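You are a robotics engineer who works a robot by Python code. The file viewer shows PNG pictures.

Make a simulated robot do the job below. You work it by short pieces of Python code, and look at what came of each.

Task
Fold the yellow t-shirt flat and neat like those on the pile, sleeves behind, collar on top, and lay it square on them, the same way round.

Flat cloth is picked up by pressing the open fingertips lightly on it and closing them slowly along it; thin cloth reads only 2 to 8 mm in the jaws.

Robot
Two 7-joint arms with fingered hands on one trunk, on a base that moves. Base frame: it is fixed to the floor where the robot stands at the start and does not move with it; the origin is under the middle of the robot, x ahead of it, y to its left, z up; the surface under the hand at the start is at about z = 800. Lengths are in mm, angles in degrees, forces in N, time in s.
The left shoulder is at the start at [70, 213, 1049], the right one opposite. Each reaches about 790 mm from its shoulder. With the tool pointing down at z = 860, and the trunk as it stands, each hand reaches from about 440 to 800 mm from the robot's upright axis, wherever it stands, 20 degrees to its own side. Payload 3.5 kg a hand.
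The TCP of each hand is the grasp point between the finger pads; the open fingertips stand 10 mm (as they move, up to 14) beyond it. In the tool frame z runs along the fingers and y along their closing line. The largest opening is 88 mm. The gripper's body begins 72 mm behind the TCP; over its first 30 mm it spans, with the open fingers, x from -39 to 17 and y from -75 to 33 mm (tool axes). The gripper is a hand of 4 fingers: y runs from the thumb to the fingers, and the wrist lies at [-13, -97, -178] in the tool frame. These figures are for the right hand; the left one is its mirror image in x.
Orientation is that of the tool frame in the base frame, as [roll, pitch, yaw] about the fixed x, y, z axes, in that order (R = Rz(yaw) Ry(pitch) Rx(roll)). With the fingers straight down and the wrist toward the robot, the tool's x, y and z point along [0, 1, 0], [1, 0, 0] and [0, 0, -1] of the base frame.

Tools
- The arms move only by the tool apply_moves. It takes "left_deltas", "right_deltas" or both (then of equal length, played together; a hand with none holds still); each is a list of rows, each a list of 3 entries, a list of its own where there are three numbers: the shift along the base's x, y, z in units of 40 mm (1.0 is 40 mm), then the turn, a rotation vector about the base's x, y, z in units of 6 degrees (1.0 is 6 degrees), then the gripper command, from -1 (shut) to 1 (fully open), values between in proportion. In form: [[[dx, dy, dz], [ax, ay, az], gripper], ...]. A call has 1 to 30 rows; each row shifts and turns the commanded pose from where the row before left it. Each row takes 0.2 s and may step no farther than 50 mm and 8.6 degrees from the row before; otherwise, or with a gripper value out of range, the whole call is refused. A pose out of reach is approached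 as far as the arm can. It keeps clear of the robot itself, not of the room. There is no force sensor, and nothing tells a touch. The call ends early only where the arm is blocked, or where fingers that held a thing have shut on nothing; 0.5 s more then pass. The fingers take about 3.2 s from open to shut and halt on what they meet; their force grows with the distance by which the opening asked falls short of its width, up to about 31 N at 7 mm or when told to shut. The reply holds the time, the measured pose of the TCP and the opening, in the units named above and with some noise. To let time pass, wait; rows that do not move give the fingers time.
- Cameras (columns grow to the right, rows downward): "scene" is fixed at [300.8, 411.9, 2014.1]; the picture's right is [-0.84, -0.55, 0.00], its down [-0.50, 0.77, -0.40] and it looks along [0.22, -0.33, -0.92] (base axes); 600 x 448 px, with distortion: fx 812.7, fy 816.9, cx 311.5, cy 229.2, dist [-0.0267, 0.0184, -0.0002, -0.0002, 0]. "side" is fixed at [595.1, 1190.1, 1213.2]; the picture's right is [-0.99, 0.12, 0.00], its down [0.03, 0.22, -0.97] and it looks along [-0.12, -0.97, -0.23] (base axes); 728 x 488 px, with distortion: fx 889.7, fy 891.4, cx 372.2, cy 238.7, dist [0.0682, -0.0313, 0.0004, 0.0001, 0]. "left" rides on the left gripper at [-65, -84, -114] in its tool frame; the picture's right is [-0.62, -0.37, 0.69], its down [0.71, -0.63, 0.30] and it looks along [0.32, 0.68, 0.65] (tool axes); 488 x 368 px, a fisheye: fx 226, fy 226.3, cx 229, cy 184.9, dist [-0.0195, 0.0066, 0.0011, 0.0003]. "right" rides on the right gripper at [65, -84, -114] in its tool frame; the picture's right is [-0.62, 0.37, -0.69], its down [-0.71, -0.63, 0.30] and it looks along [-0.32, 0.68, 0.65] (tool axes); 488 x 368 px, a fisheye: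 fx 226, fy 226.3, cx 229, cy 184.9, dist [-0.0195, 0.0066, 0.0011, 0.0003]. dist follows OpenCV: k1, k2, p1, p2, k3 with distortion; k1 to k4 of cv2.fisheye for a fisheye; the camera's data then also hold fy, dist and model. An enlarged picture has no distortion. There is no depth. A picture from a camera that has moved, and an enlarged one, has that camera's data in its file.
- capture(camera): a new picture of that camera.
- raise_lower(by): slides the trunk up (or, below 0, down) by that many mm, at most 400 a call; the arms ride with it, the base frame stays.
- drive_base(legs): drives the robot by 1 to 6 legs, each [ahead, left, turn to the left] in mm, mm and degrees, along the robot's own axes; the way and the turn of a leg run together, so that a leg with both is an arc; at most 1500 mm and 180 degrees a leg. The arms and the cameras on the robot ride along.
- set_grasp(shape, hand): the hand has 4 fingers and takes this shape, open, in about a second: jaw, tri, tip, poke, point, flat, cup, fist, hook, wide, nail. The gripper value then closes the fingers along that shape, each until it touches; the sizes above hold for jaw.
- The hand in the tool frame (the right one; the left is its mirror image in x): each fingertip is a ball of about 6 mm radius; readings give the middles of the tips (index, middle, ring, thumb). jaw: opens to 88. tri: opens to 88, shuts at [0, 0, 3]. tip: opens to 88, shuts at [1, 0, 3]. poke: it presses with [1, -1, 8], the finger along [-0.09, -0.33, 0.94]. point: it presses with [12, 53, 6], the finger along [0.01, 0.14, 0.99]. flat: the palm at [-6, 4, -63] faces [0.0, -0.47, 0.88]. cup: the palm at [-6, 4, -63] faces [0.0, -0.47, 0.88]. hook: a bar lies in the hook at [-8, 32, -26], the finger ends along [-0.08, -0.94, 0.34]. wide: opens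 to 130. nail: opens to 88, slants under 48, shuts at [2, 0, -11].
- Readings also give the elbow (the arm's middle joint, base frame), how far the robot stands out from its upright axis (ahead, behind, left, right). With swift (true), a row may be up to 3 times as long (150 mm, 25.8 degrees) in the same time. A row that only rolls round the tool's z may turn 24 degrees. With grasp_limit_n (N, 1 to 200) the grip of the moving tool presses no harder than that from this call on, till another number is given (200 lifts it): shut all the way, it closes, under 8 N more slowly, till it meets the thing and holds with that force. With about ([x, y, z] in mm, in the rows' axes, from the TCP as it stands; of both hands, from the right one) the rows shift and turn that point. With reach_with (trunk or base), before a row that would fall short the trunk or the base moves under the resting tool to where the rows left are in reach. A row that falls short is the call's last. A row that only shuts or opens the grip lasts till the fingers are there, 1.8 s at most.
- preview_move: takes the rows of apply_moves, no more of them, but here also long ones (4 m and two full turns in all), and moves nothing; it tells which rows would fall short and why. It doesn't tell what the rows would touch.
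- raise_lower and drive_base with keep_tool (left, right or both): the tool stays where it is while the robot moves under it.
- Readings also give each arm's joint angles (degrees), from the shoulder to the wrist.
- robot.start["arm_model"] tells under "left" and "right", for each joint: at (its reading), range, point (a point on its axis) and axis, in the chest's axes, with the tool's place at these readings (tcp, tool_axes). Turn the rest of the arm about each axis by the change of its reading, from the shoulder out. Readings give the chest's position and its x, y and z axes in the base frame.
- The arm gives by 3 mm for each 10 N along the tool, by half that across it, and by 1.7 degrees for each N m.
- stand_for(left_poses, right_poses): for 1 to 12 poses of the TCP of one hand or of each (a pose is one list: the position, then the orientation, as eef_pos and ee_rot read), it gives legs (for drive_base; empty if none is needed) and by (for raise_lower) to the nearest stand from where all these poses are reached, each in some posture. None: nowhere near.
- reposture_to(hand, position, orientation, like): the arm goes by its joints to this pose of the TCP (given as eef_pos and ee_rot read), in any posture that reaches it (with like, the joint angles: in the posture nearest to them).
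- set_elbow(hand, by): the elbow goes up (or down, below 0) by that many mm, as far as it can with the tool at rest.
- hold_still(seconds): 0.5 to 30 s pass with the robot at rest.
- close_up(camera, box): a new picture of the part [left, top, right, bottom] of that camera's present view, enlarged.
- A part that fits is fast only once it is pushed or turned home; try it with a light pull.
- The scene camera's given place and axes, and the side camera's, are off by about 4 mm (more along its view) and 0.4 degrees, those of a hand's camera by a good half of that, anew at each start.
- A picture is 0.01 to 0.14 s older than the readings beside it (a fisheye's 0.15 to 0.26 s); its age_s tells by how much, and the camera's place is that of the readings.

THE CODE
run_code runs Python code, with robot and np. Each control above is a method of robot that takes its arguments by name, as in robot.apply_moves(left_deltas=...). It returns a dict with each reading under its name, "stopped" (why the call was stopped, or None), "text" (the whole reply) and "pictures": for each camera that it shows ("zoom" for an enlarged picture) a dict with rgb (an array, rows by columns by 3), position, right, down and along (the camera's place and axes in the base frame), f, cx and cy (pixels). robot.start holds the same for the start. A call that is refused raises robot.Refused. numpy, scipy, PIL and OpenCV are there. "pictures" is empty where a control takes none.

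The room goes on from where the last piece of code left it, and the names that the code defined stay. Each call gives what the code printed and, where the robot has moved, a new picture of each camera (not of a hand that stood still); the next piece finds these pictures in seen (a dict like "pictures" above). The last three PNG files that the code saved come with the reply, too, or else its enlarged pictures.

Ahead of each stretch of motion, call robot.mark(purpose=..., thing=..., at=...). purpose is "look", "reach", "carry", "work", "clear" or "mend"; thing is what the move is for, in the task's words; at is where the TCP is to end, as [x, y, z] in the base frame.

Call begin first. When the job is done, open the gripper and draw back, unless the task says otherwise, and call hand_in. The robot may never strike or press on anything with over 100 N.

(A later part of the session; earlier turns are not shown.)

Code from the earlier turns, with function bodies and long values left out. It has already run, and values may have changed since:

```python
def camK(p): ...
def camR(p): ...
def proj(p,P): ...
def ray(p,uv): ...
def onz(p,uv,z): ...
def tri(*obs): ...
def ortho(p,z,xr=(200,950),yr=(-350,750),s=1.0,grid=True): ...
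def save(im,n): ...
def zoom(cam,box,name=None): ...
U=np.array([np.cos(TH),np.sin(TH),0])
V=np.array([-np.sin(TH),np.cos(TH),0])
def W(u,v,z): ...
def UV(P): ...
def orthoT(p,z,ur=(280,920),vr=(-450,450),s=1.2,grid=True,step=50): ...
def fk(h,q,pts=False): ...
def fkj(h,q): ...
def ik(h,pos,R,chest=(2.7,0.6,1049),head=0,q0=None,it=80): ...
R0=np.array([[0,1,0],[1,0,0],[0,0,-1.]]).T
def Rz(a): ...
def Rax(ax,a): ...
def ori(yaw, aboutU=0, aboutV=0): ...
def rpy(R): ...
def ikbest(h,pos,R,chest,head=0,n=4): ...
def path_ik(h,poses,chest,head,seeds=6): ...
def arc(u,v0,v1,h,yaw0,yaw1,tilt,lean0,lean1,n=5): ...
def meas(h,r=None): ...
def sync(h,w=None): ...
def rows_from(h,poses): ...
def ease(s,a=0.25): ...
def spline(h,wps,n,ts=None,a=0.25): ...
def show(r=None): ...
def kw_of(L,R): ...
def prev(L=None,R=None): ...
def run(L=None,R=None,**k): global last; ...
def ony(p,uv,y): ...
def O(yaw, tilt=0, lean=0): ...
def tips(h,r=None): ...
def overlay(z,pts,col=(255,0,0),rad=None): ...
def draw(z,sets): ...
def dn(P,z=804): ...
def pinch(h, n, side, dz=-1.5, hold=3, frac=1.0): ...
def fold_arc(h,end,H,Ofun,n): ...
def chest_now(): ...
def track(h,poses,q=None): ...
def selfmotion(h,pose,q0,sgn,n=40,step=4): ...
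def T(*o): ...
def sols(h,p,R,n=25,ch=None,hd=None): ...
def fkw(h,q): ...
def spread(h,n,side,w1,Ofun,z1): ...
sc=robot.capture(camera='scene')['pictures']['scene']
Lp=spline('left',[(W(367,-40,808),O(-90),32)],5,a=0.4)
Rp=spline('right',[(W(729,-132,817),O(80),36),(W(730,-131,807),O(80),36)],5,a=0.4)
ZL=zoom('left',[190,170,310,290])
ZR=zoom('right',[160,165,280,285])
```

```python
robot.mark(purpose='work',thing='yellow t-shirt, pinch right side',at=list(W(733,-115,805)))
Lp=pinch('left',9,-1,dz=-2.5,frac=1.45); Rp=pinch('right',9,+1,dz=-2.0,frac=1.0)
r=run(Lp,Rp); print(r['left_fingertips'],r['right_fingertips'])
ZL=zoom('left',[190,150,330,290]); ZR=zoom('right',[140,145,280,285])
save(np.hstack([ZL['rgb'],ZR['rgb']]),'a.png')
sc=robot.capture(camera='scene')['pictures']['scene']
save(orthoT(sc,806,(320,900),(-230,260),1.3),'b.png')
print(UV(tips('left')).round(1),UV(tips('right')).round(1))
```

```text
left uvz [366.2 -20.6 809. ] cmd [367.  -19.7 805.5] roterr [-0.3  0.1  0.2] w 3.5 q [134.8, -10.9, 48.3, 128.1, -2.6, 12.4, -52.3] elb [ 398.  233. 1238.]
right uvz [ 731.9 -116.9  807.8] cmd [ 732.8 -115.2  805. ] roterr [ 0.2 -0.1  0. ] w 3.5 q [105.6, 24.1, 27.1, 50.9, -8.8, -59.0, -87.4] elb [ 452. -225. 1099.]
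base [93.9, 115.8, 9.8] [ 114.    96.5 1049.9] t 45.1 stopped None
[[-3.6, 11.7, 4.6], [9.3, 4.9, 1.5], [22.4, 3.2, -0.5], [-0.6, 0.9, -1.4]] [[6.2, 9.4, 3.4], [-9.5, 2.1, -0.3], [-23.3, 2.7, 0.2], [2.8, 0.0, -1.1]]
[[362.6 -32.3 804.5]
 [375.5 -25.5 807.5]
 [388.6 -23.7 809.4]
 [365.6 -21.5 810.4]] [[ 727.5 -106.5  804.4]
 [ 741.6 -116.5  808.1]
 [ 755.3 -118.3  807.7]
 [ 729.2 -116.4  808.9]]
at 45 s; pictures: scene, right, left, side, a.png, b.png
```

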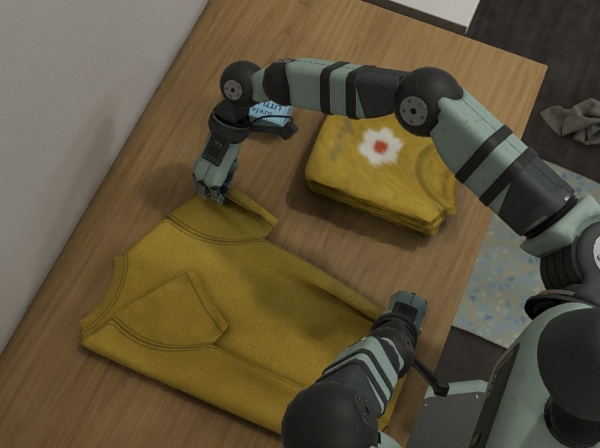

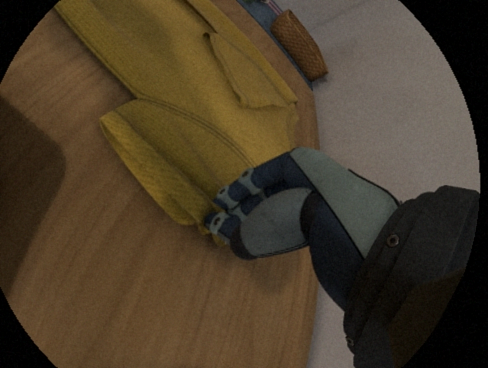

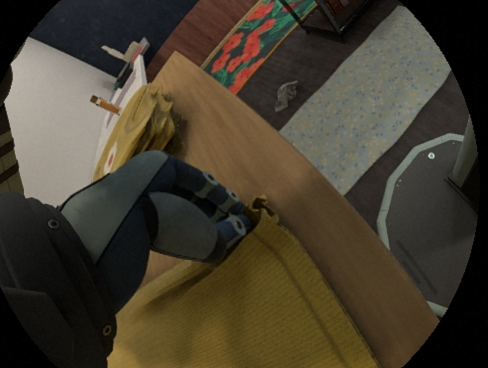

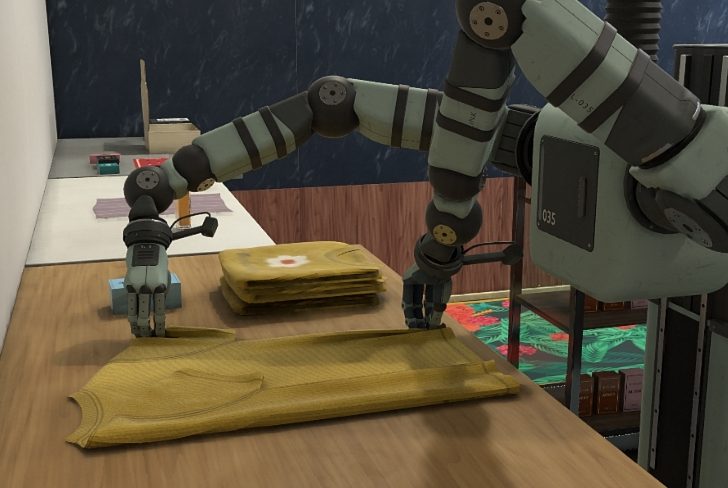

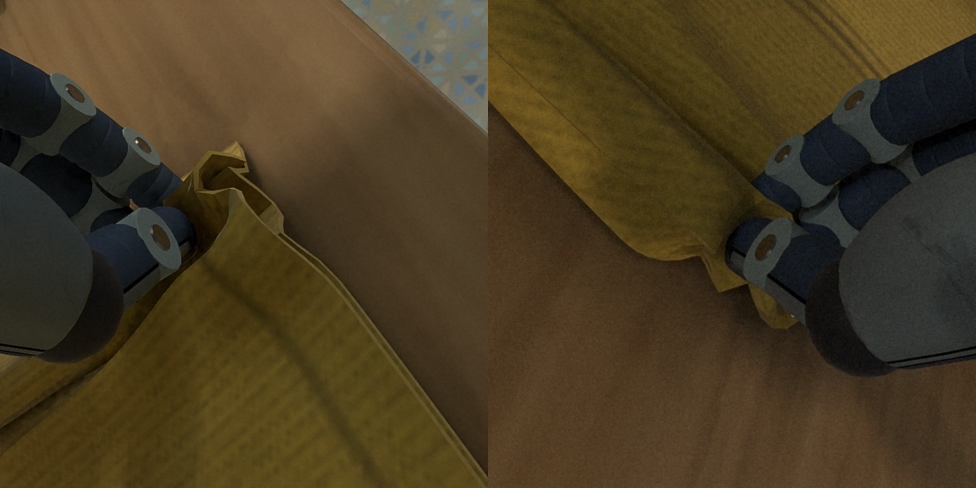

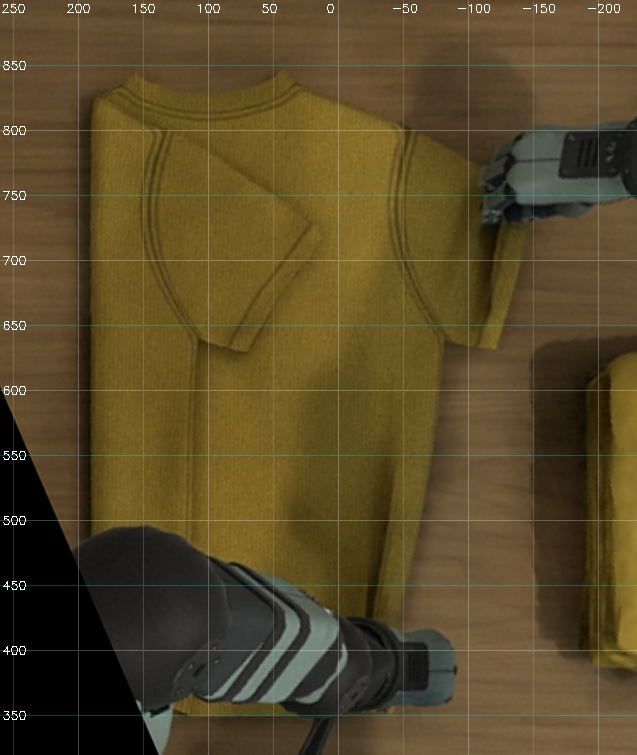

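```python
Rp=fold_arc('right',(729,106,828),80,lambda s:O(80+12*s,28*s,12*s),18)
Lp=fold_arc('left',(367,37,823),21,lambda s:O(-90,32*s),18)
pr=prev(Lp,Rp); track('right',Rp[2::5]); track('left',Lp[2::5])
if 'every row' in pr['text']:
    robot.mark(purpose='work',thing='yellow t-shirt, fold right side in',at=list(Rp[-1][0]))
    r=run(Lp,Rp)
    sc=robot.capture(camera='scene')['pictures']['scene']; rc=robot.capture(camera='right')['pictures']['right']
    save(np.hstack([orthoT(sc,806,(320,900),(-100,260),1.3),orthoT(rc,805,(320,900),(-100,260),1.3)]),'a.png')
    ZL=zoom('left',[190,150,330,290]); ZR=zoom('right',[100,125,280,305])
    save(np.hstack([ZL['rgb'],ZR['rgb']]),'b.png'); zoom('side',[100,310,540,450],'c.png')
```

```text
left_deltas max step 6.4 2.2
right_deltas max step 23.1 2.4
every row is in reach
left fingertips at the last pose, as now bent (base frame): [[353.0, 88.0, 825.0], [365.0, 96.0, 824.0], [378.0, 101.0, 825.0], [354.0, 100.0, 824.0]]
right fingertips at the last pose, as now bent (base frame): [[692.0, 235.0, 820.0], [707.0, 234.0, 829.0], [719.0, 239.0, 831.0], [695.0, 229.0, 829.0]]
[ 733. -109.  827.] [109.  22.  25.  52.  -8. -59. -87.] 0.0 wristdist 554 elb [ 452. -216. 1116.]
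[731. -27. 892.] [121.   8.  23.  59.  -2. -55. -83.] 0.1 wristdist 541 elb [ 446. -151. 1177.]
[730.  77. 876.] [117. -10.  22.  50.   4. -55. -80.] 0.2 wristdist 558 elb [ 449.  -55. 1159.]
[729. 106. 828.] [109. -19.  16.  41.   6. -56. -81.] 0.0 wristdist 572 elb [ 450.  -12. 1115.]
[367. -18. 812.] [133.  -9.  47. 129.  -5.  14. -56.] 0.0 wristdist 304 elb [ 405.  243. 1234.]
[367.   3. 833.] [128.   4.  41. 137. -15.  19. -73.] 0.3 wristdist 269 elb [ 427.  309. 1218.]
[367.  29. 834.] [118.  18.  32. 142. -27.  18. -97.] 0.0 wristdist 248 elb [ 447.  382. 1162.]
[367.  37. 823.] [ 108.   24.   29.  140.  -34.   13. -111.] 0.2 wristdist 254 elb [ 452.  415. 1112.]
left uvz [366.8  37.  822.6] cmd [367.  37. 823.] roterr [-0.1 -0.1  0.2] w 1.1 q [107.3, 24.2, 29.9, 140.8, -33.3, 14.2, -112.0] elb [ 451.  418. 1108.]
right uvz [727.1 104.8 828.6] cmd [729. 106. 828.] roterr [ 0.1 -0.1  0. ] w 0.0 q [112.1, -18.7, 15.4, 45.7, 3.3, -53.7, -79.0] elb [ 448.  -14. 1128.]
base [93.9, 115.8, 9.8] [ 114.8   98.4 1049.9] t 49.9 stopped None
at 52 s; pictures: scene, right, left, side, a.png, b.png, c.png
```

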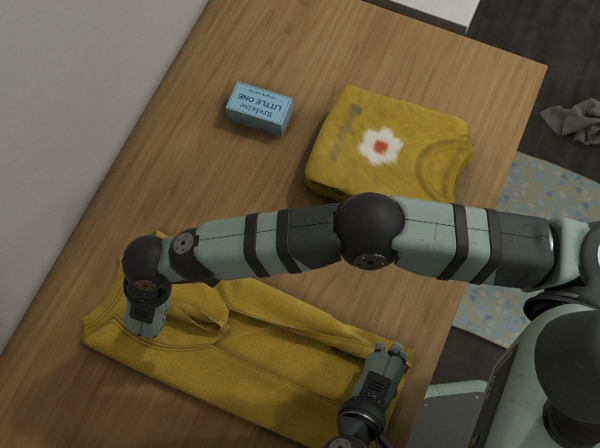

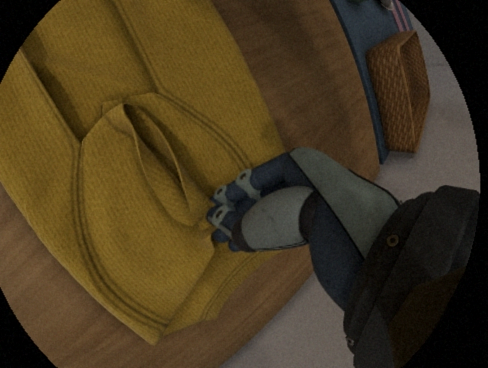

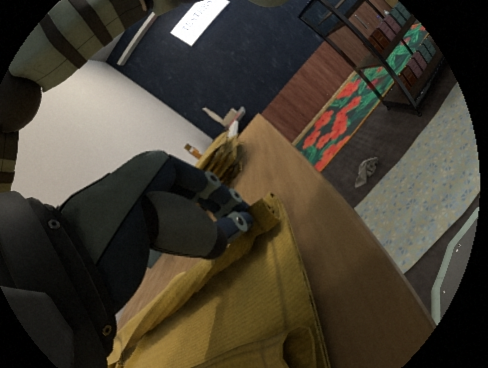

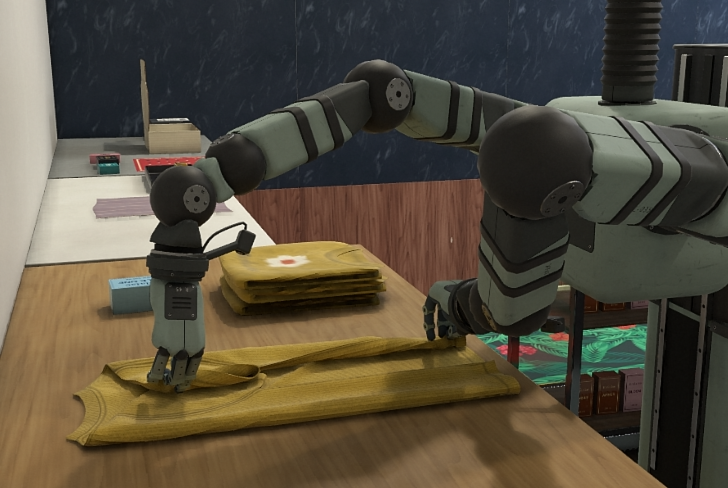

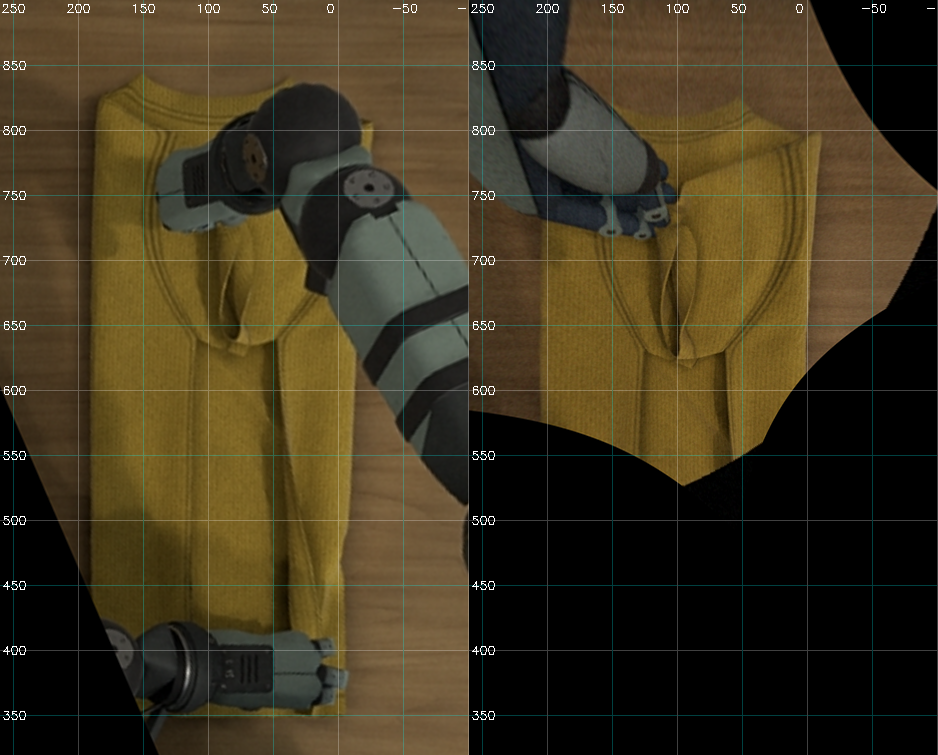

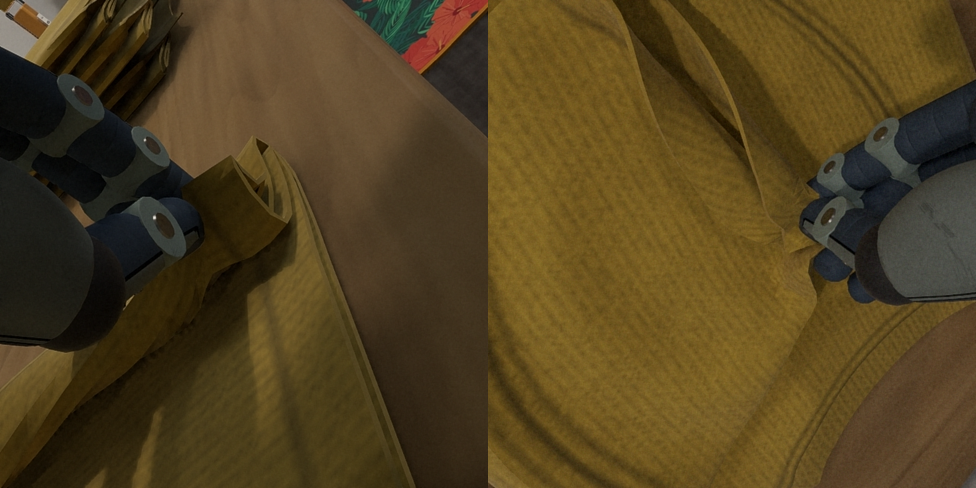

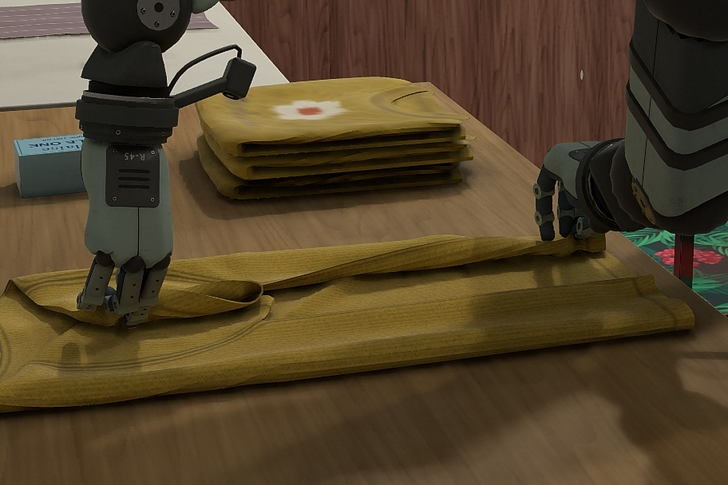

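```python
Rp=spline('right',[(W(729,138,831),O(92,19,13),0)],5,a=0.4)
Lp=spline('left',[(W(367,42,823),O(-90,30),0)],5,a=0.4)
pr=prev(Lp,Rp)
def look_fold():
    sc=robot.capture(camera='scene')['pictures']['scene']; rc=robot.capture(camera='right')['pictures']['right']
    save(np.hstack([orthoT(sc,810,(320,900),(-100,260),1.3),orthoT(rc,805,(320,900),(-100,260),1.3)]),'a.png')
    ZL=zoom('left',[190,150,330,290]); ZR=zoom('right',[100,125,280,305])
    save(np.hstack([ZL['rgb'],ZR['rgb']]),'b.png'); zoom('side',[60,310,540,460],'c.png')
if 'every row' in pr['text']:
    r=run(Lp,Rp); look_fold()
```

```text
left_deltas max step 1.7 0.7
right_deltas max step 10.7 3.0
every row is in reach
left fingertips at the last pose, as now bent (base frame): [[350.0, 93.0, 825.0], [360.0, 99.0, 823.0], [377.0, 108.0, 823.0], [350.0, 104.0, 824.0]]
right fingertips at the last pose, as now bent (base frame): [[685.0, 269.0, 822.0], [701.0, 260.0, 835.0], [714.0, 266.0, 837.0], [687.0, 265.0, 830.0]]
left uvz [366.8  41.7 823.1] cmd [367.  42. 823.] roterr [-0.1 -0.2  0.2] w 1.1 q [109.7, 23.9, 29.6, 141.6, -31.6, 14.9, -110.0] elb [ 450.  416. 1119.]
right uvz [727.2 136.6 831.3] cmd [729. 138. 831.] roterr [ 0.2 -0.1  0.1] w 0.0 q [112.2, -15.7, 21.1, 47.8, -0.1, -48.4, -77.7] elb [ 451.  -26. 1131.]
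base [93.9, 115.8, 9.8] [ 114.8   98.5 1049.9] t 55.5 stopped None
at 56 s; pictures: scene, right, left, side, a.png, b.png, c.png
```

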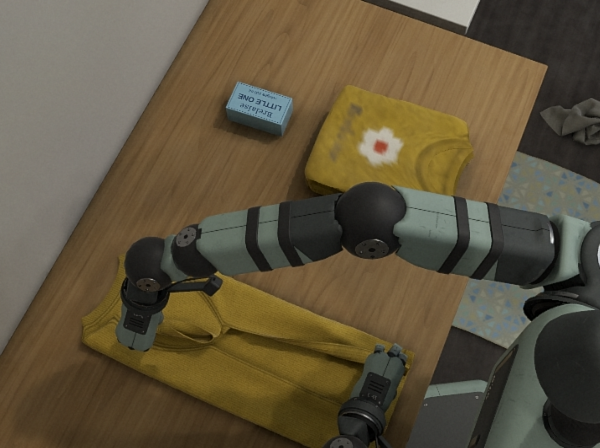

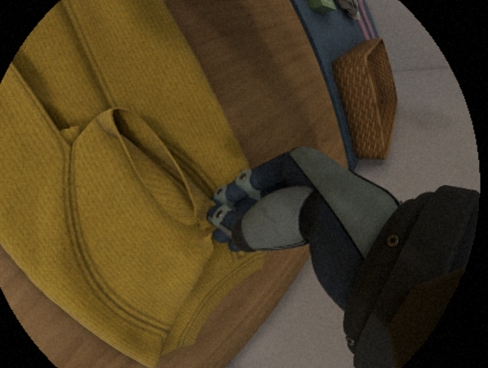

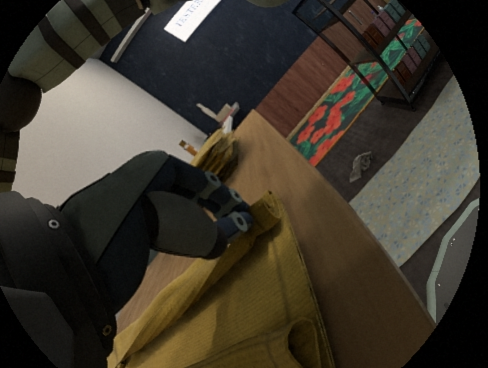

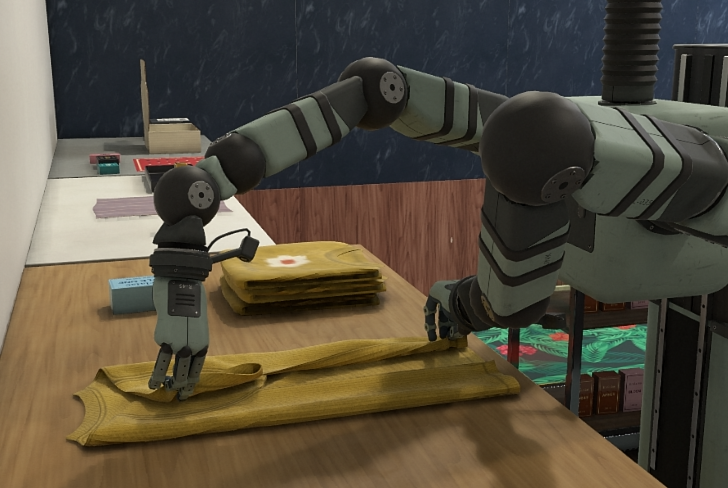

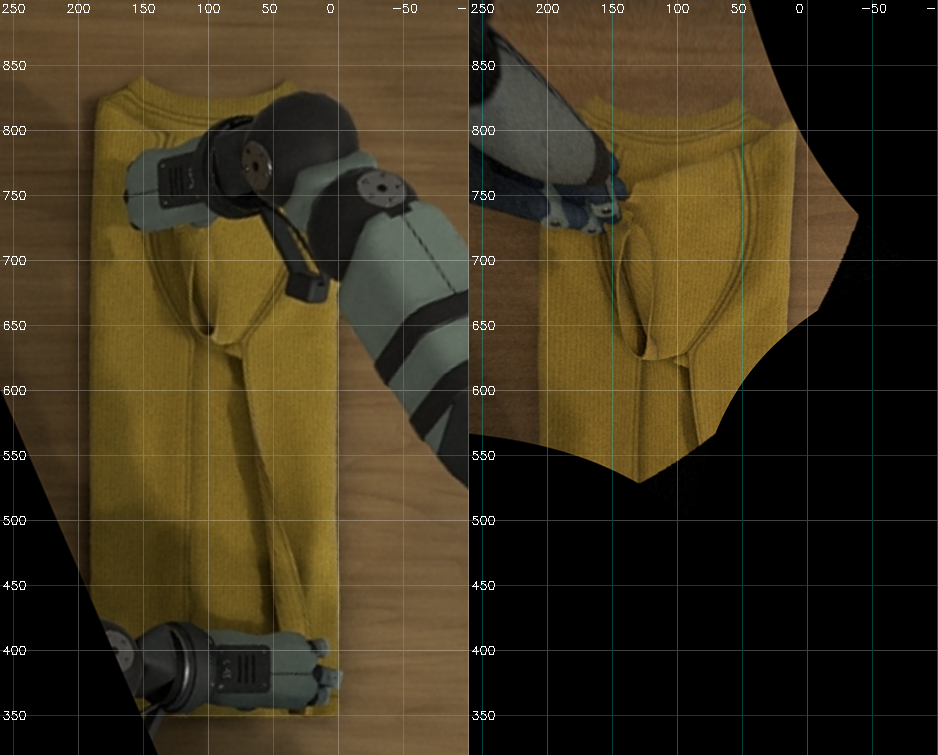

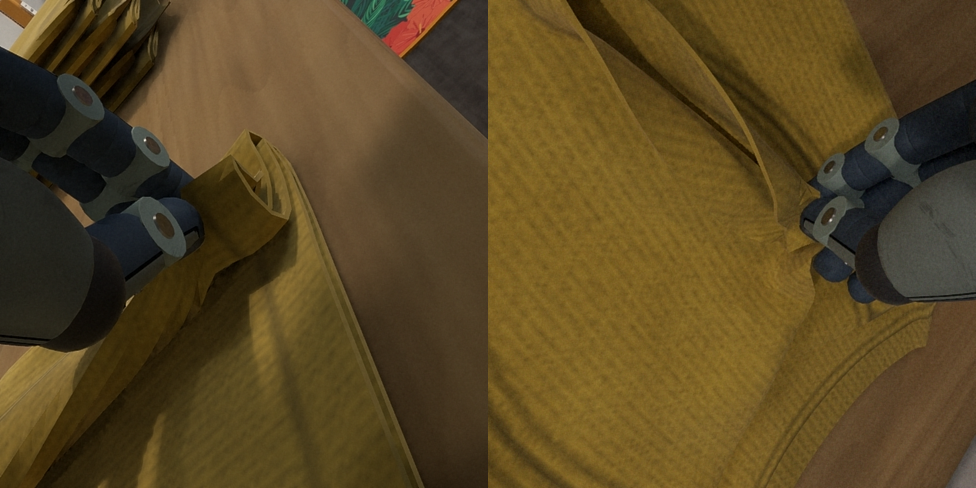

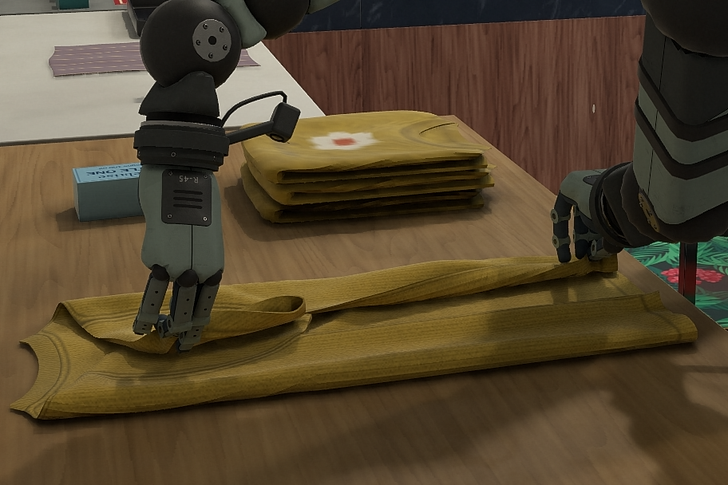

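```python
Lp=spline('left',[(W(367,32,827),O(-90,18,-3),32),(W(361,34,828),O(-90,2,-14),32),(W(358,55,826),O(-90,-2,-18),32),(W(358,104,825),O(-90,-4,-24),32),(W(385,108,872),O(-88,0,-20),32)],20,ts=[0,0.25,0.4,0.52,0.8,1],a=0.1)
Rp=spline('right',[(W(727,122,834),O(92,10,13),44),(W(716,120,831),O(90,-8,12),44),(W(715,145,829),O(90,-12,13),44),(W(722,208,828),O(90,-14,16),44),(W(715,200,875),O(85,-8,14),44)],20,ts=[0,0.3,0.42,0.54,0.8,1],a=0.1)
def tipz(h,P):
    out=[]
    for p,R,w in P:
        y=w/2+6; t=np.array([[5,y,3],[-9,y,3],[-23,y,0],[0,-y,2.5]]); 
        if h=='left': t[:,0]*=-1
        out.append(UV(p+t@R.T).round())
    return out
for a,b in zip(tipz('left',Lp),tipz('right',Rp)): print(a[2],a[3],'|',b[3],b[0])
pr=prev(Lp,Rp)
```

```text
[390.  35. 827.] [367.  46. 818.] | [730. 130. 831.] [725. 142. 825.]
[390.  30. 828.] [367.  46. 818.] | [730. 124. 833.] [724. 142. 825.]
[390.  23. 830.] [367.  46. 817.] | [730. 116. 835.] [724. 142. 825.]
[390.  18. 832.] [367.  48. 817.] | [730. 109. 836.] [724. 144. 825.]
[390.  13. 832.] [367.  50. 818.] | [729. 102. 836.] [723. 145. 825.]
[390.  10. 831.] [366.  53. 819.] | [729.  96. 837.] [722. 148. 825.]
[387.  10. 828.] [364.  54. 822.] | [726.  93. 834.] [720. 149. 827.]
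[384.  12. 824.] [361.  56. 824.] | [719.  92. 828.] [713. 148. 829.]
[382.  17. 822.] [359.  61. 825.] | [716.  95. 824.] [711. 150. 831.]
[380.  29. 819.] [357.  73. 824.] | [716. 108. 822.] [711. 163. 831.]
[380.  40. 818.] [357.  84. 824.] | [716. 122. 821.] [711. 177. 831.]
[380.  52. 817.] [357.  96. 824.] | [717. 138. 820.] [712. 193. 831.]
[379.  64. 816.] [357. 108. 824.] | [719. 156. 820.] [714. 211. 831.]
[379.  75. 815.] [357. 118. 824.] | [721. 171. 819.] [716. 226. 831.]
[379.  81. 814.] [357. 125. 824.] | [723. 180. 819.] [718. 235. 831.]
[380.  84. 817.] [358. 127. 826.] | [722. 181. 821.] [718. 236. 832.]
[387.  85. 828.] [364. 129. 836.] | [720. 180. 832.] [717. 236. 842.]
[396.  86. 845.] [373. 130. 852.] | [717. 178. 849.] [716. 233. 857.]
[405.  87. 859.] [381. 130. 865.] | [714. 174. 863.] [714. 230. 871.]
[407.  87. 864.] [383. 130. 870.] | [713. 173. 868.] [713. 229. 875.]
left_deltas max step 18.7 7.2
right_deltas max step 17.9 8.6
every row is in reach
left fingertips at the last pose, as now bent (base frame): [[356.0, 161.0, 870.0], [365.0, 168.0, 867.0], [381.0, 177.0, 864.0], [357.0, 171.0, 874.0]]
right fingertips at the last pose, as now bent (base frame): [[661.0, 332.0, 871.0], [676.0, 316.0, 878.0], [691.0, 320.0, 881.0], [664.0, 324.0, 877.0]]
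at 56 s; pictures: scene, side
```

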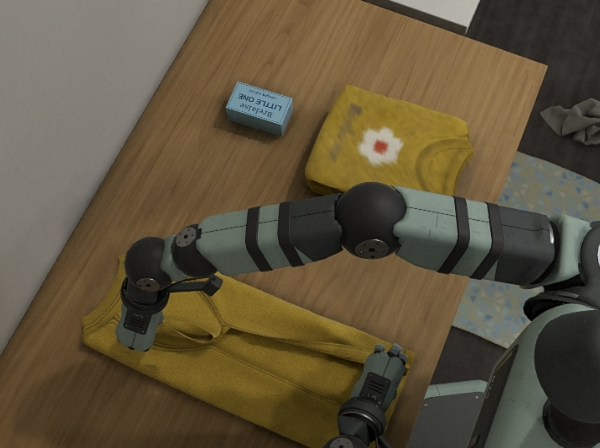

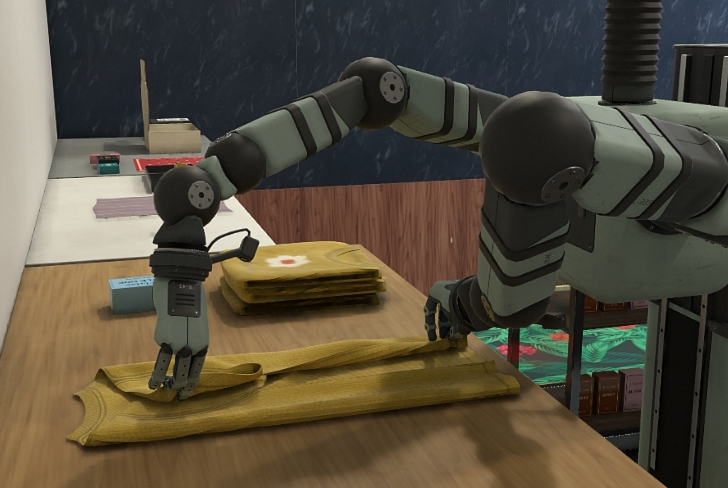

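```python
robot.mark(purpose='work',thing='yellow t-shirt, smooth right side flat',at=list(W(722,208,828)))
Lp=spline('left',[(W(367,32,827),O(-90,18,-3),32),(W(361,34,828),O(-90,2,-14),32)],12,ts=[0,0.6,1],a=0.15)
Rp=spline('right',[(W(727,122,834),O(92,10,13),44),(W(716,120,831),O(90,-8,12),44)],12,ts=[0,0.65,1],a=0.15)
r=run(Lp,Rp); look_fold()
```

```text
left uvz [361.1  34.  827.6] cmd [361.  34. 828.] roterr [-0.2  0.1  0.2] w 31.0 q [132.6, 3.6, 39.7, 131.6, -10.4, -2.6, -58.8] elb [ 414.  310. 1233.]
right uvz [714.2 118.3 831.7] cmd [716. 120. 831.] roterr [ 0.1 -0.1  0.1] w 42.2 q [110.5, 8.2, 35.3, 67.6, -10.6, -32.6, -84.9] elb [ 464. -142. 1130.]
base [93.9, 115.8, 9.8] [ 114.8   97.6 1049.4] t 59.0 stopped None
at 59 s; pictures: scene, right, left, side, a.png, b.png, c.png
```

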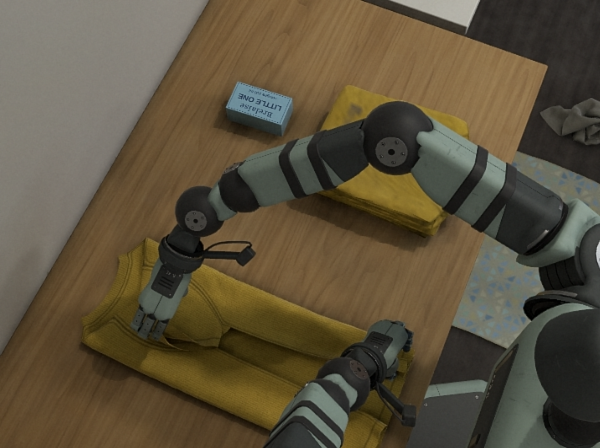

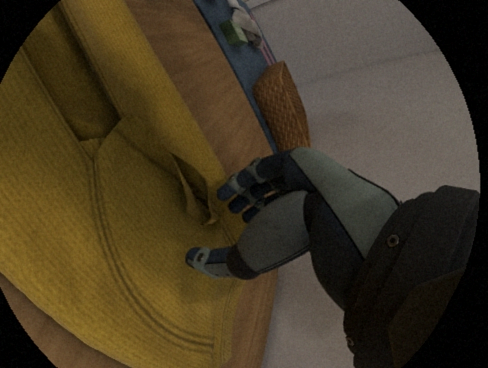

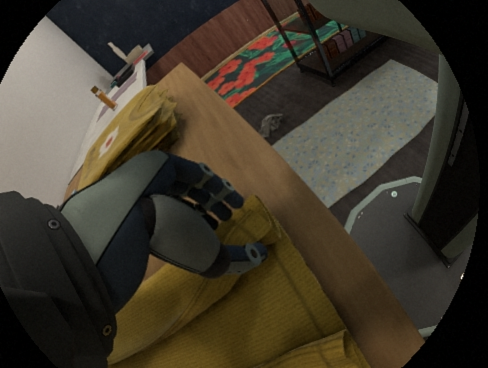

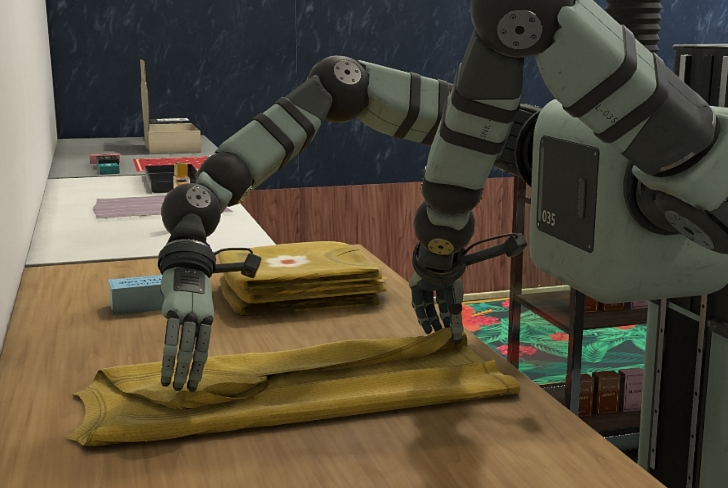

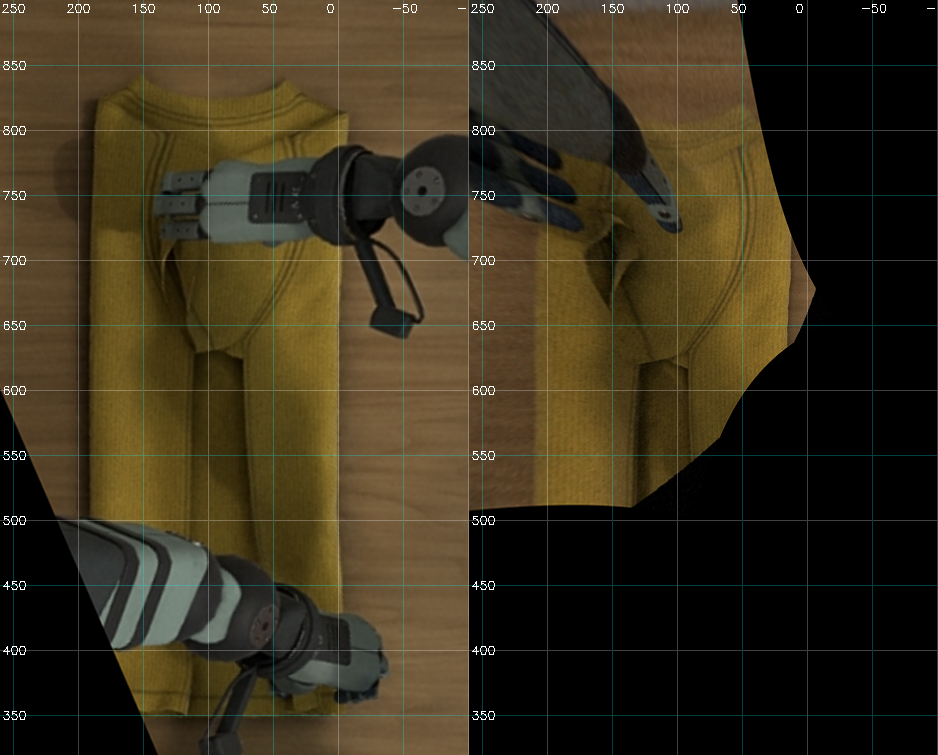

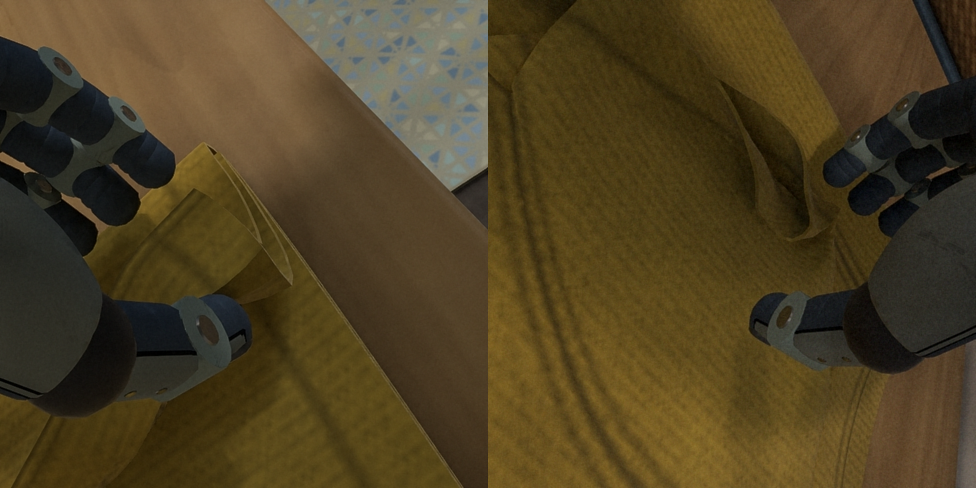

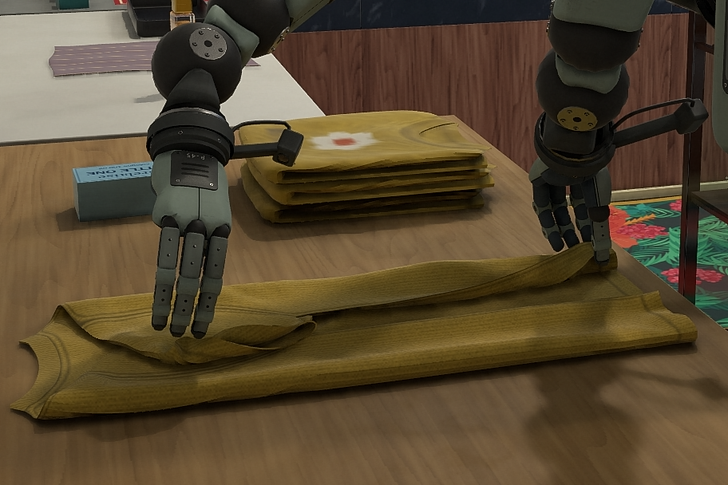

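```python
Lp=spline('left',[(W(358,55,824),O(-90,-4,-14),32),(W(357,104,824),O(-90,-6,-22),32),(W(385,110,872),O(-88,0,-20),32)],14,ts=[0,0.25,0.68,1],a=0.12)
Rp=spline('right',[(W(716,148,828),O(90,-12,13),44),(W(722,210,827),O(90,-14,16),44),(W(715,200,875),O(85,-8,14),44)],14,ts=[0,0.25,0.68,1],a=0.12)
pr=prev(Lp,Rp)
if 'every row' in pr['text']:
    r=run(Lp,Rp); look_fold()
```

```text
left_deltas max step 17.5 1.9
right_deltas max step 15.7 1.8
every row is in reach
left fingertips at the last pose, as now bent (base frame): [[359.0, 152.0, 870.0], [372.0, 155.0, 866.0], [385.0, 158.0, 864.0], [354.0, 196.0, 869.0]]
right fingertips at the last pose, as now bent (base frame): [[661.0, 347.0, 876.0], [676.0, 348.0, 879.0], [688.0, 348.0, 885.0], [671.0, 292.0, 869.0]]
left uvz [384.2 110.6 871.8] cmd [385. 110. 872.] roterr [-0.3  0.   0.1] w 31.0 q [141.6, 18.5, 31.3, 133.0, -9.1, -22.4, -60.4] elb [ 378.  389. 1257.]
right uvz [713.6 198.6 875. ] cmd [715. 200. 875.] roterr [ 0.3 -0.1 -0.1] w 42.5 q [114.1, -0.7, 40.1, 65.6, -5.2, -26.5, -75.0] elb [ 459.  -94. 1150.]
base [93.9, 115.8, 9.8] [ 114.7   98.3 1049.4] t 62.4 stopped None
at 62 s; pictures: scene, right, left, side, a.png, b.png, c.png
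```

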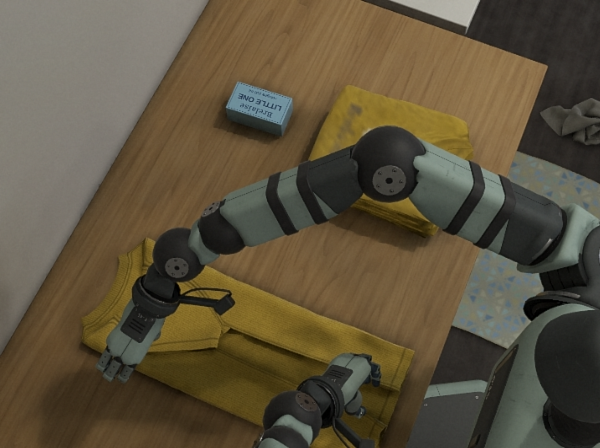

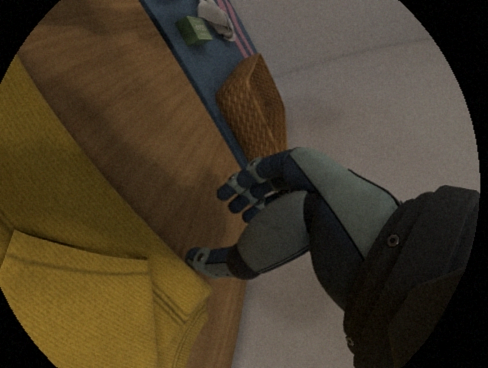

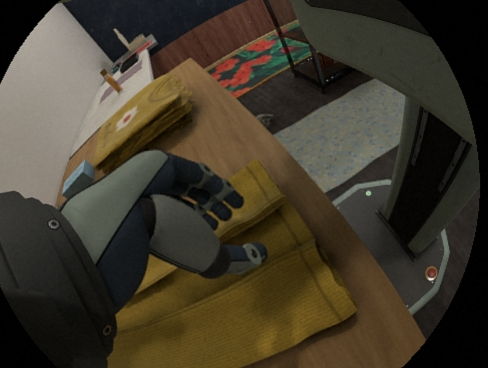

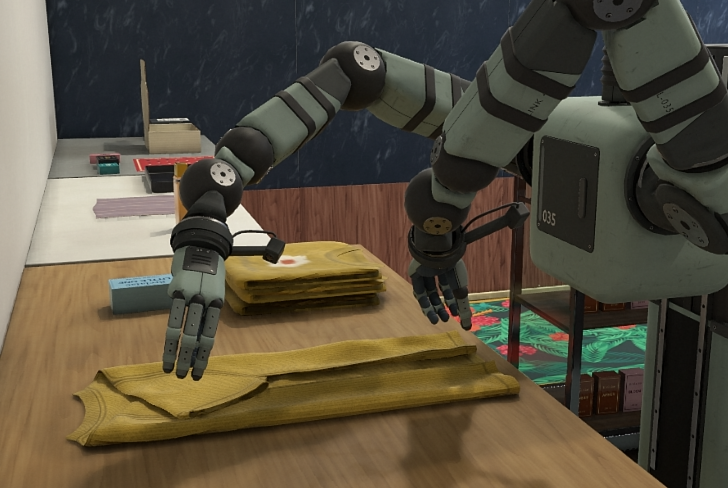

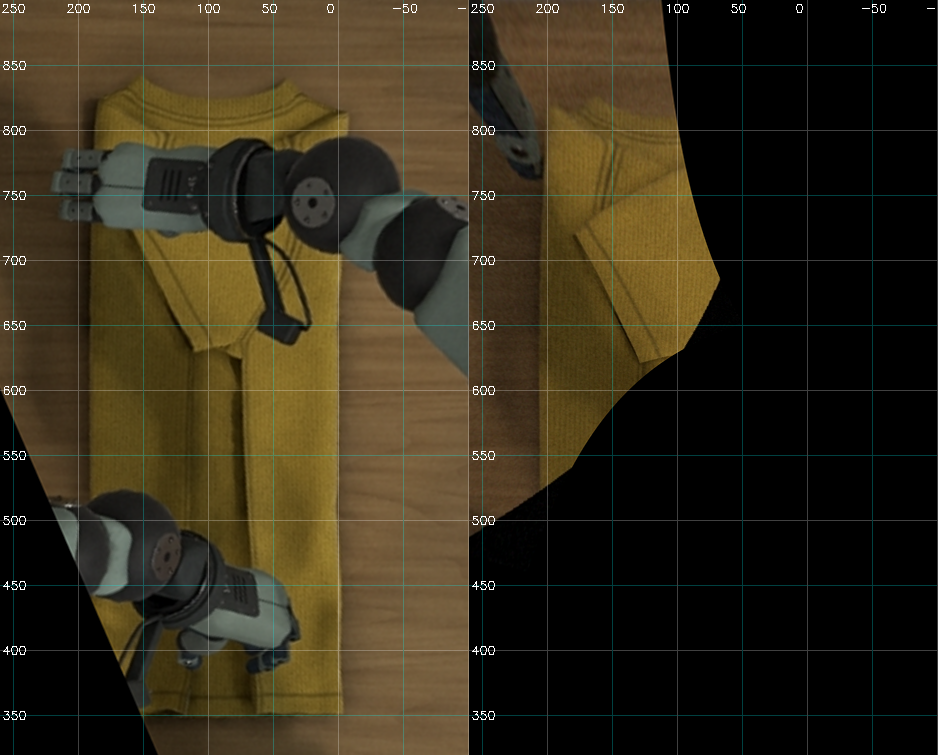

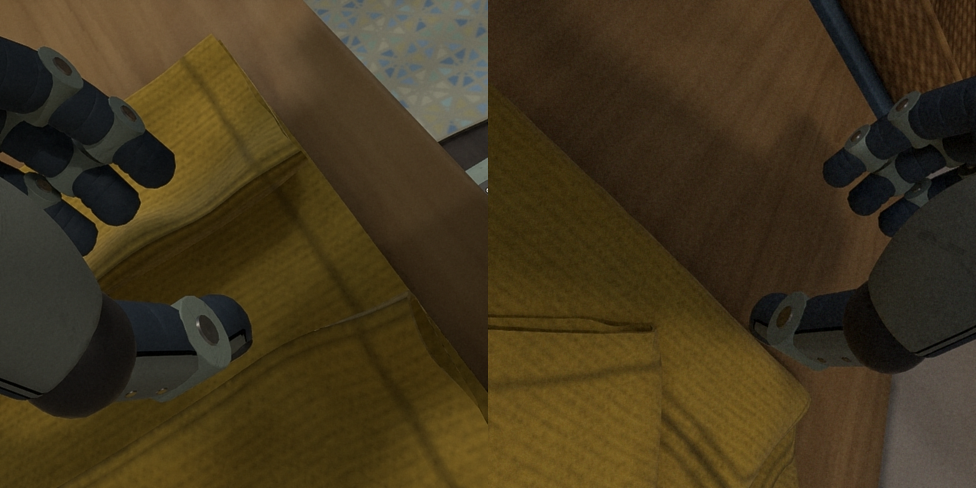

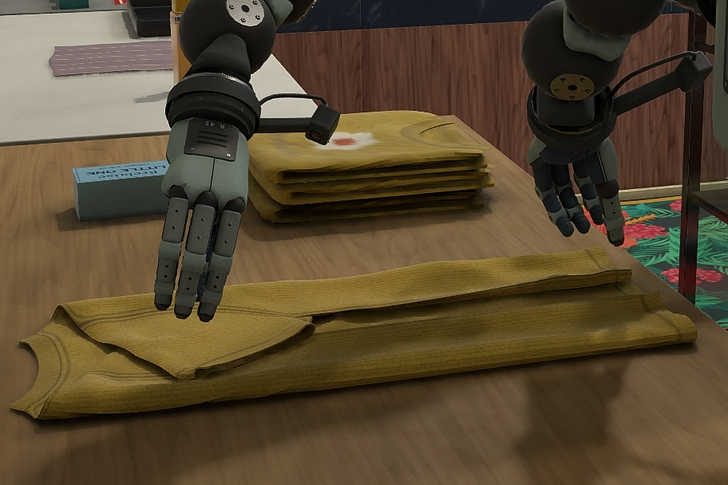

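```python
show()
def Oh(h,lean,yaw=8,tilt=8):  # hands side by side, wrists a little outward
    s=1 if h=='right' else -1
    return Rax(V,-lean)@Rax(U,s*tilt)@Rz(10+s*yaw)@R0
for h in ('left','right'):
    s=-1 if h=='left' else 1
    R=Oh(h,0); print(h,'cam',UV(R@np.array([s*65,-84,-114])).round(),'wrist',UV(R@np.array([-s*13,-97,-178])).round())
c=102
def chk(name,pts,stands):
    print(name)
    for u0,cz in stands:
        b=path_ik('right',[(W(u,c-66,z),Oh('right',l)) for u,z,l in pts],W(u0,98,cz),10)
        print('  ',u0,cz,np.round(b[1]),[np.round(b[2][i]) for i in (0,-1)])
chk('start half',[(735,808,0),(715,900,10),(620,1000,25)],[(114,1049),(60,1049),(30,1049)])
chk('end half',[(520,1020,35),(400,980,50),(310,900,60),(290,835,65)],[(-80,1049),(-150,1049),(-200,1049),(-150,1150)])
chk('clamp+lift',[(245,812,75),(295,810,75),(320,900,50),(420,1000,25),(480,1080,10)],[(-150,1049),(-200,1049),(-150,1150)])
chk('lay',[(600,1110,0),(590,1080,5),(500,1030,30),(430,950,55),(410,880,70),(350,880,70)],[(-50,1049),(-80,1100),(-80,1200),(-120,1150)])
lc=robot.capture(camera='left')['pictures']['left']
save(orthoT(lc,801,(270,620),(-60,260),2.0),'a.png')
```

```text
left uvz [384.2 110.6 871.8] cmd [385. 110. 872.] roterr [-0.3  0.   0.1] w 31.0 q [141.6, 18.5, 31.3, 133.0, -9.1, -22.4, -60.4] elb [ 378.  389. 1257.]
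right uvz [713.6 198.6 875. ] cmd [715. 200. 875.] roterr [ 0.3 -0.1 -0.1] w 42.5 q [114.1, -0.7, 40.1, 65.6, -5.2, -26.5, -75.0] elb [ 459.  -94. 1150.]
base [93.9, 115.8, 9.8] [ 114.7   98.3 1049.4] t 62.4 stopped None
left cam [-92. -36. 120.] wrist [-94.  51. 173.]
right cam [-92.  36. 120.] wrist [-94. -51. 173.]
start half
   114 1049 [0. 0. 0.] [array([118.,   8.,  33.,  83.,  20.,   2., -13.]), array([156.,  15.,  41., 128.,  35.,  26.,   5.])]
   60 1049 [0. 0. 0.] [array([111.,   3.,  32.,  64.,  19.,  -9., -16.]), array([150.,  15.,  38., 117.,  29.,  23.,  -4.])]
   30 1049 [0. 0. 0.] [array([105.,  -0.,  30.,  49.,  18., -17., -18.]), array([146.,  14.,  37., 110.,  27.,  21.,  -8.])]
end half
   -80 1049 [  0.   9. 104.] [array([146.,  14.,  36., 112.,  25.,  33.,  -9.]), array([140., -21.,  41., 142.,  82.,  58.,  71.])]
   -150 1049 [ 0.  0. 29. 22.] [array([ 70.,  20., 142.,  91.,  48.,  59., -95.]), array([  33.,   37.,   80.,  123.,  -82.,   12., -170.])]
   -200 1049 [0. 0. 8. 3.] [array([ 84.,  23., 120.,  76.,  38.,  44., -88.]), array([  39.,   33.,   82.,  117.,  -82.,   20., -170.])]
   -150 1150 [0. 0. 6. 0.] [array([ 76.,  33., 107.,  94.,  23.,  50., -85.]), array([  21.,   29.,   85.,  102.,  -82.,    4., -164.])]
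clamp+lift
   -150 1049 [21.  5. 23. 19. 59.] [array([  17.,   34.,   86.,  114.,  -82.,  -12., -170.]), array([  73.,   -1.,  145.,   87.,  -28.,  106., -170.])]
   -200 1049 [ 4. 15.  0. 12. 51.] [array([-17.,  12., 145., 117., -24., -16., 170.]), array([ 84.,  -8., 145.,  61., -82., 107., 132.])]
   -150 1150 [ 0.  0.  5. 13. 47.] [array([   6.,   24.,   95.,   91.,  -81.,  -19., -160.]), array([  58.,    1.,  145.,   93.,  -26.,   98., -170.])]
lay
   -50 1049 [ 0.  0.  0.  0. 38. 60.] [array([138.,  -1.,  33.,  49.,  32., -47., -19.]), array([122.,  -6.,  22., 142.,  -0., 113., -22.])]
   -80 1100 [55. 42.  0.  0.  8.  0.] [array([ 86.,  -8., 145.,  54., -82., 113., 130.]), array([-19.,  14., 143., 126., -27.,  -6., 169.])]
   -80 1200 [ 0.  0.  0.  0. 30. 62.] [array([129., -14.,  -8.,  60., -22., -27.,  23.]), array([ 92., -21.,   1., 112., -14., 113., -19.])]
   -120 1150 [ 0.  0.  0.  0.  6. 41.] [array([115.,  -8.,  26.,  24.,  24., -50., -19.]), array([101., -21.,   1., 115., -18., 113., -20.])]
at 62 s; pictures: a.png
```

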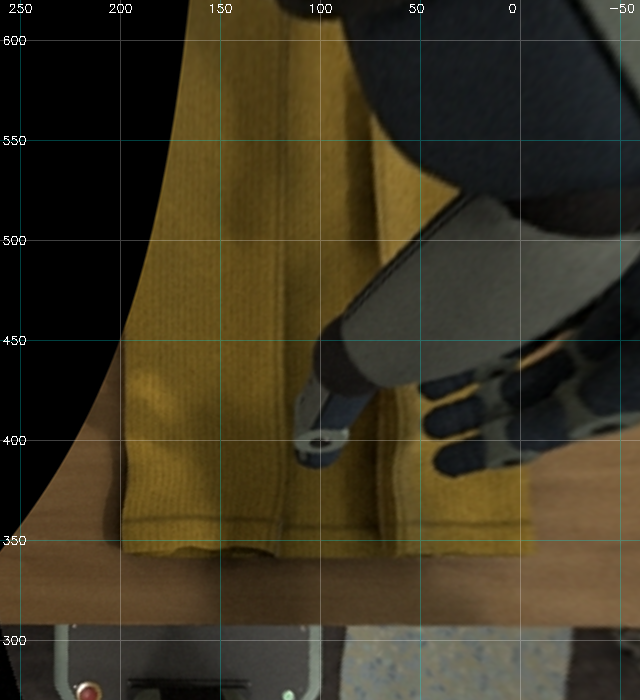

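```python
def handpts(h,p,R):
    s=1 if h=='right' else -1
    t=np.array([[0,25,0],[0,-25,0],[-10*s,35,-45],[-10*s,0,-90],[0,-55,-70],[-13*s,-97,-178],[65*s,-84,-114]]); rad=np.array([20,10,30,40,25,45,22])
    return p+t@R.T,rad
def gap(L,R):
    g=[]
    for a,b in zip(L,R):
        A,ra=handpts('left',a[0],a[1]); B,rb=handpts('right',b[0],b[1])
        g.append((np.linalg.norm(A[:,None]-B[None],axis=2)-ra[:,None]-rb[None]).min())
    return np.round(g)
Lp=spline('left',[(W(500,160,895),O(-62,0,-8),36),(W(740,170,875),O(-18,6,0),38),(W(788,166,840),Oh('left',-2,10,8),38)],20,ts=[0,0.35,0.8,1],a=0.18)
Rp=spline('right',[(W(745,70,890),O(50,-8,6),40),(W(778,32,865),O(16,-8,0),38),(W(783,32,840),Oh('right',-2,10,8),38)],20,ts=[0,0.4,0.75,1],a=0.18)
print(gap(Lp,Rp)); pr=prev(Lp,Rp)
if 'every row' in pr['text']:
    robot.mark(purpose='reach',thing='yellow t-shirt, both shoulders',at=list(W(785,32,808)))
    r=run(Lp,Rp)
    ZL=zoom('left',[170,110,330,290]); ZR=zoom('right',[130,110,290,290])
    save(np.hstack([draw(ZL,[(dn(tips('left'),804),(0,255,255),0)]),draw(ZR,[(dn(tips('right'),803),(0,255,255),0)])]),'a.png')
    zoom('side',[40,330,220,460],'b.png')
    print(UV(tips('left')).round(1),UV(tips('right')).round(1))
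```

```text
[129. 124. 118. 113. 110. 104.  97.  90.  82.  77.  78.  81.  81.  74.
  54.  43.  33.  28.  25.  24.]
left_deltas max step 37.7 6.1
right_deltas max step 23.5 6.0
every row is in reach
left fingertips at the last pose, as now bent (base frame): [[769.0, 295.0, 838.0], [769.0, 309.0, 836.0], [769.0, 323.0, 837.0], [725.0, 300.0, 837.0]]
right fingertips at the last pose, as now bent (base frame): [[789.0, 180.0, 838.0], [794.0, 166.0, 836.0], [798.0, 154.0, 837.0], [738.0, 157.0, 838.0]]
left uvz [787.9 166.  839.2] cmd [788. 166. 840.] roterr [-0.1 -0.1 -0.1] w 37.2 q [117.0, 2.7, 26.1, 66.4, 13.5, -15.1, -13.1] elb [ 457.  311. 1161.]
right uvz [781.9  30.1 840. ] cmd [783.  32. 840.] roterr [-0.2 -0.5  0.1] w 39.4 q [113.4, 8.7, 41.6, 66.8, 27.3, -10.5, -25.4] elb [ 459. -142. 1147.]
base [93.9, 115.8, 9.8] [ 115.8   97.7 1049.6] t 66.8 stopped None
[[811.  156.8 836.5]
 [813.7 169.8 834.9]
 [816.6 183.3 835.7]
 [763.4 170.6 836.3]] [[805.7  39.6 838. ]
 [808.1  25.5 834.9]
 [810.9  12.3 836. ]
 [756.   25.5 836.9]]
at 67 s; pictures: scene, right, left, side, a.png, b.png
```

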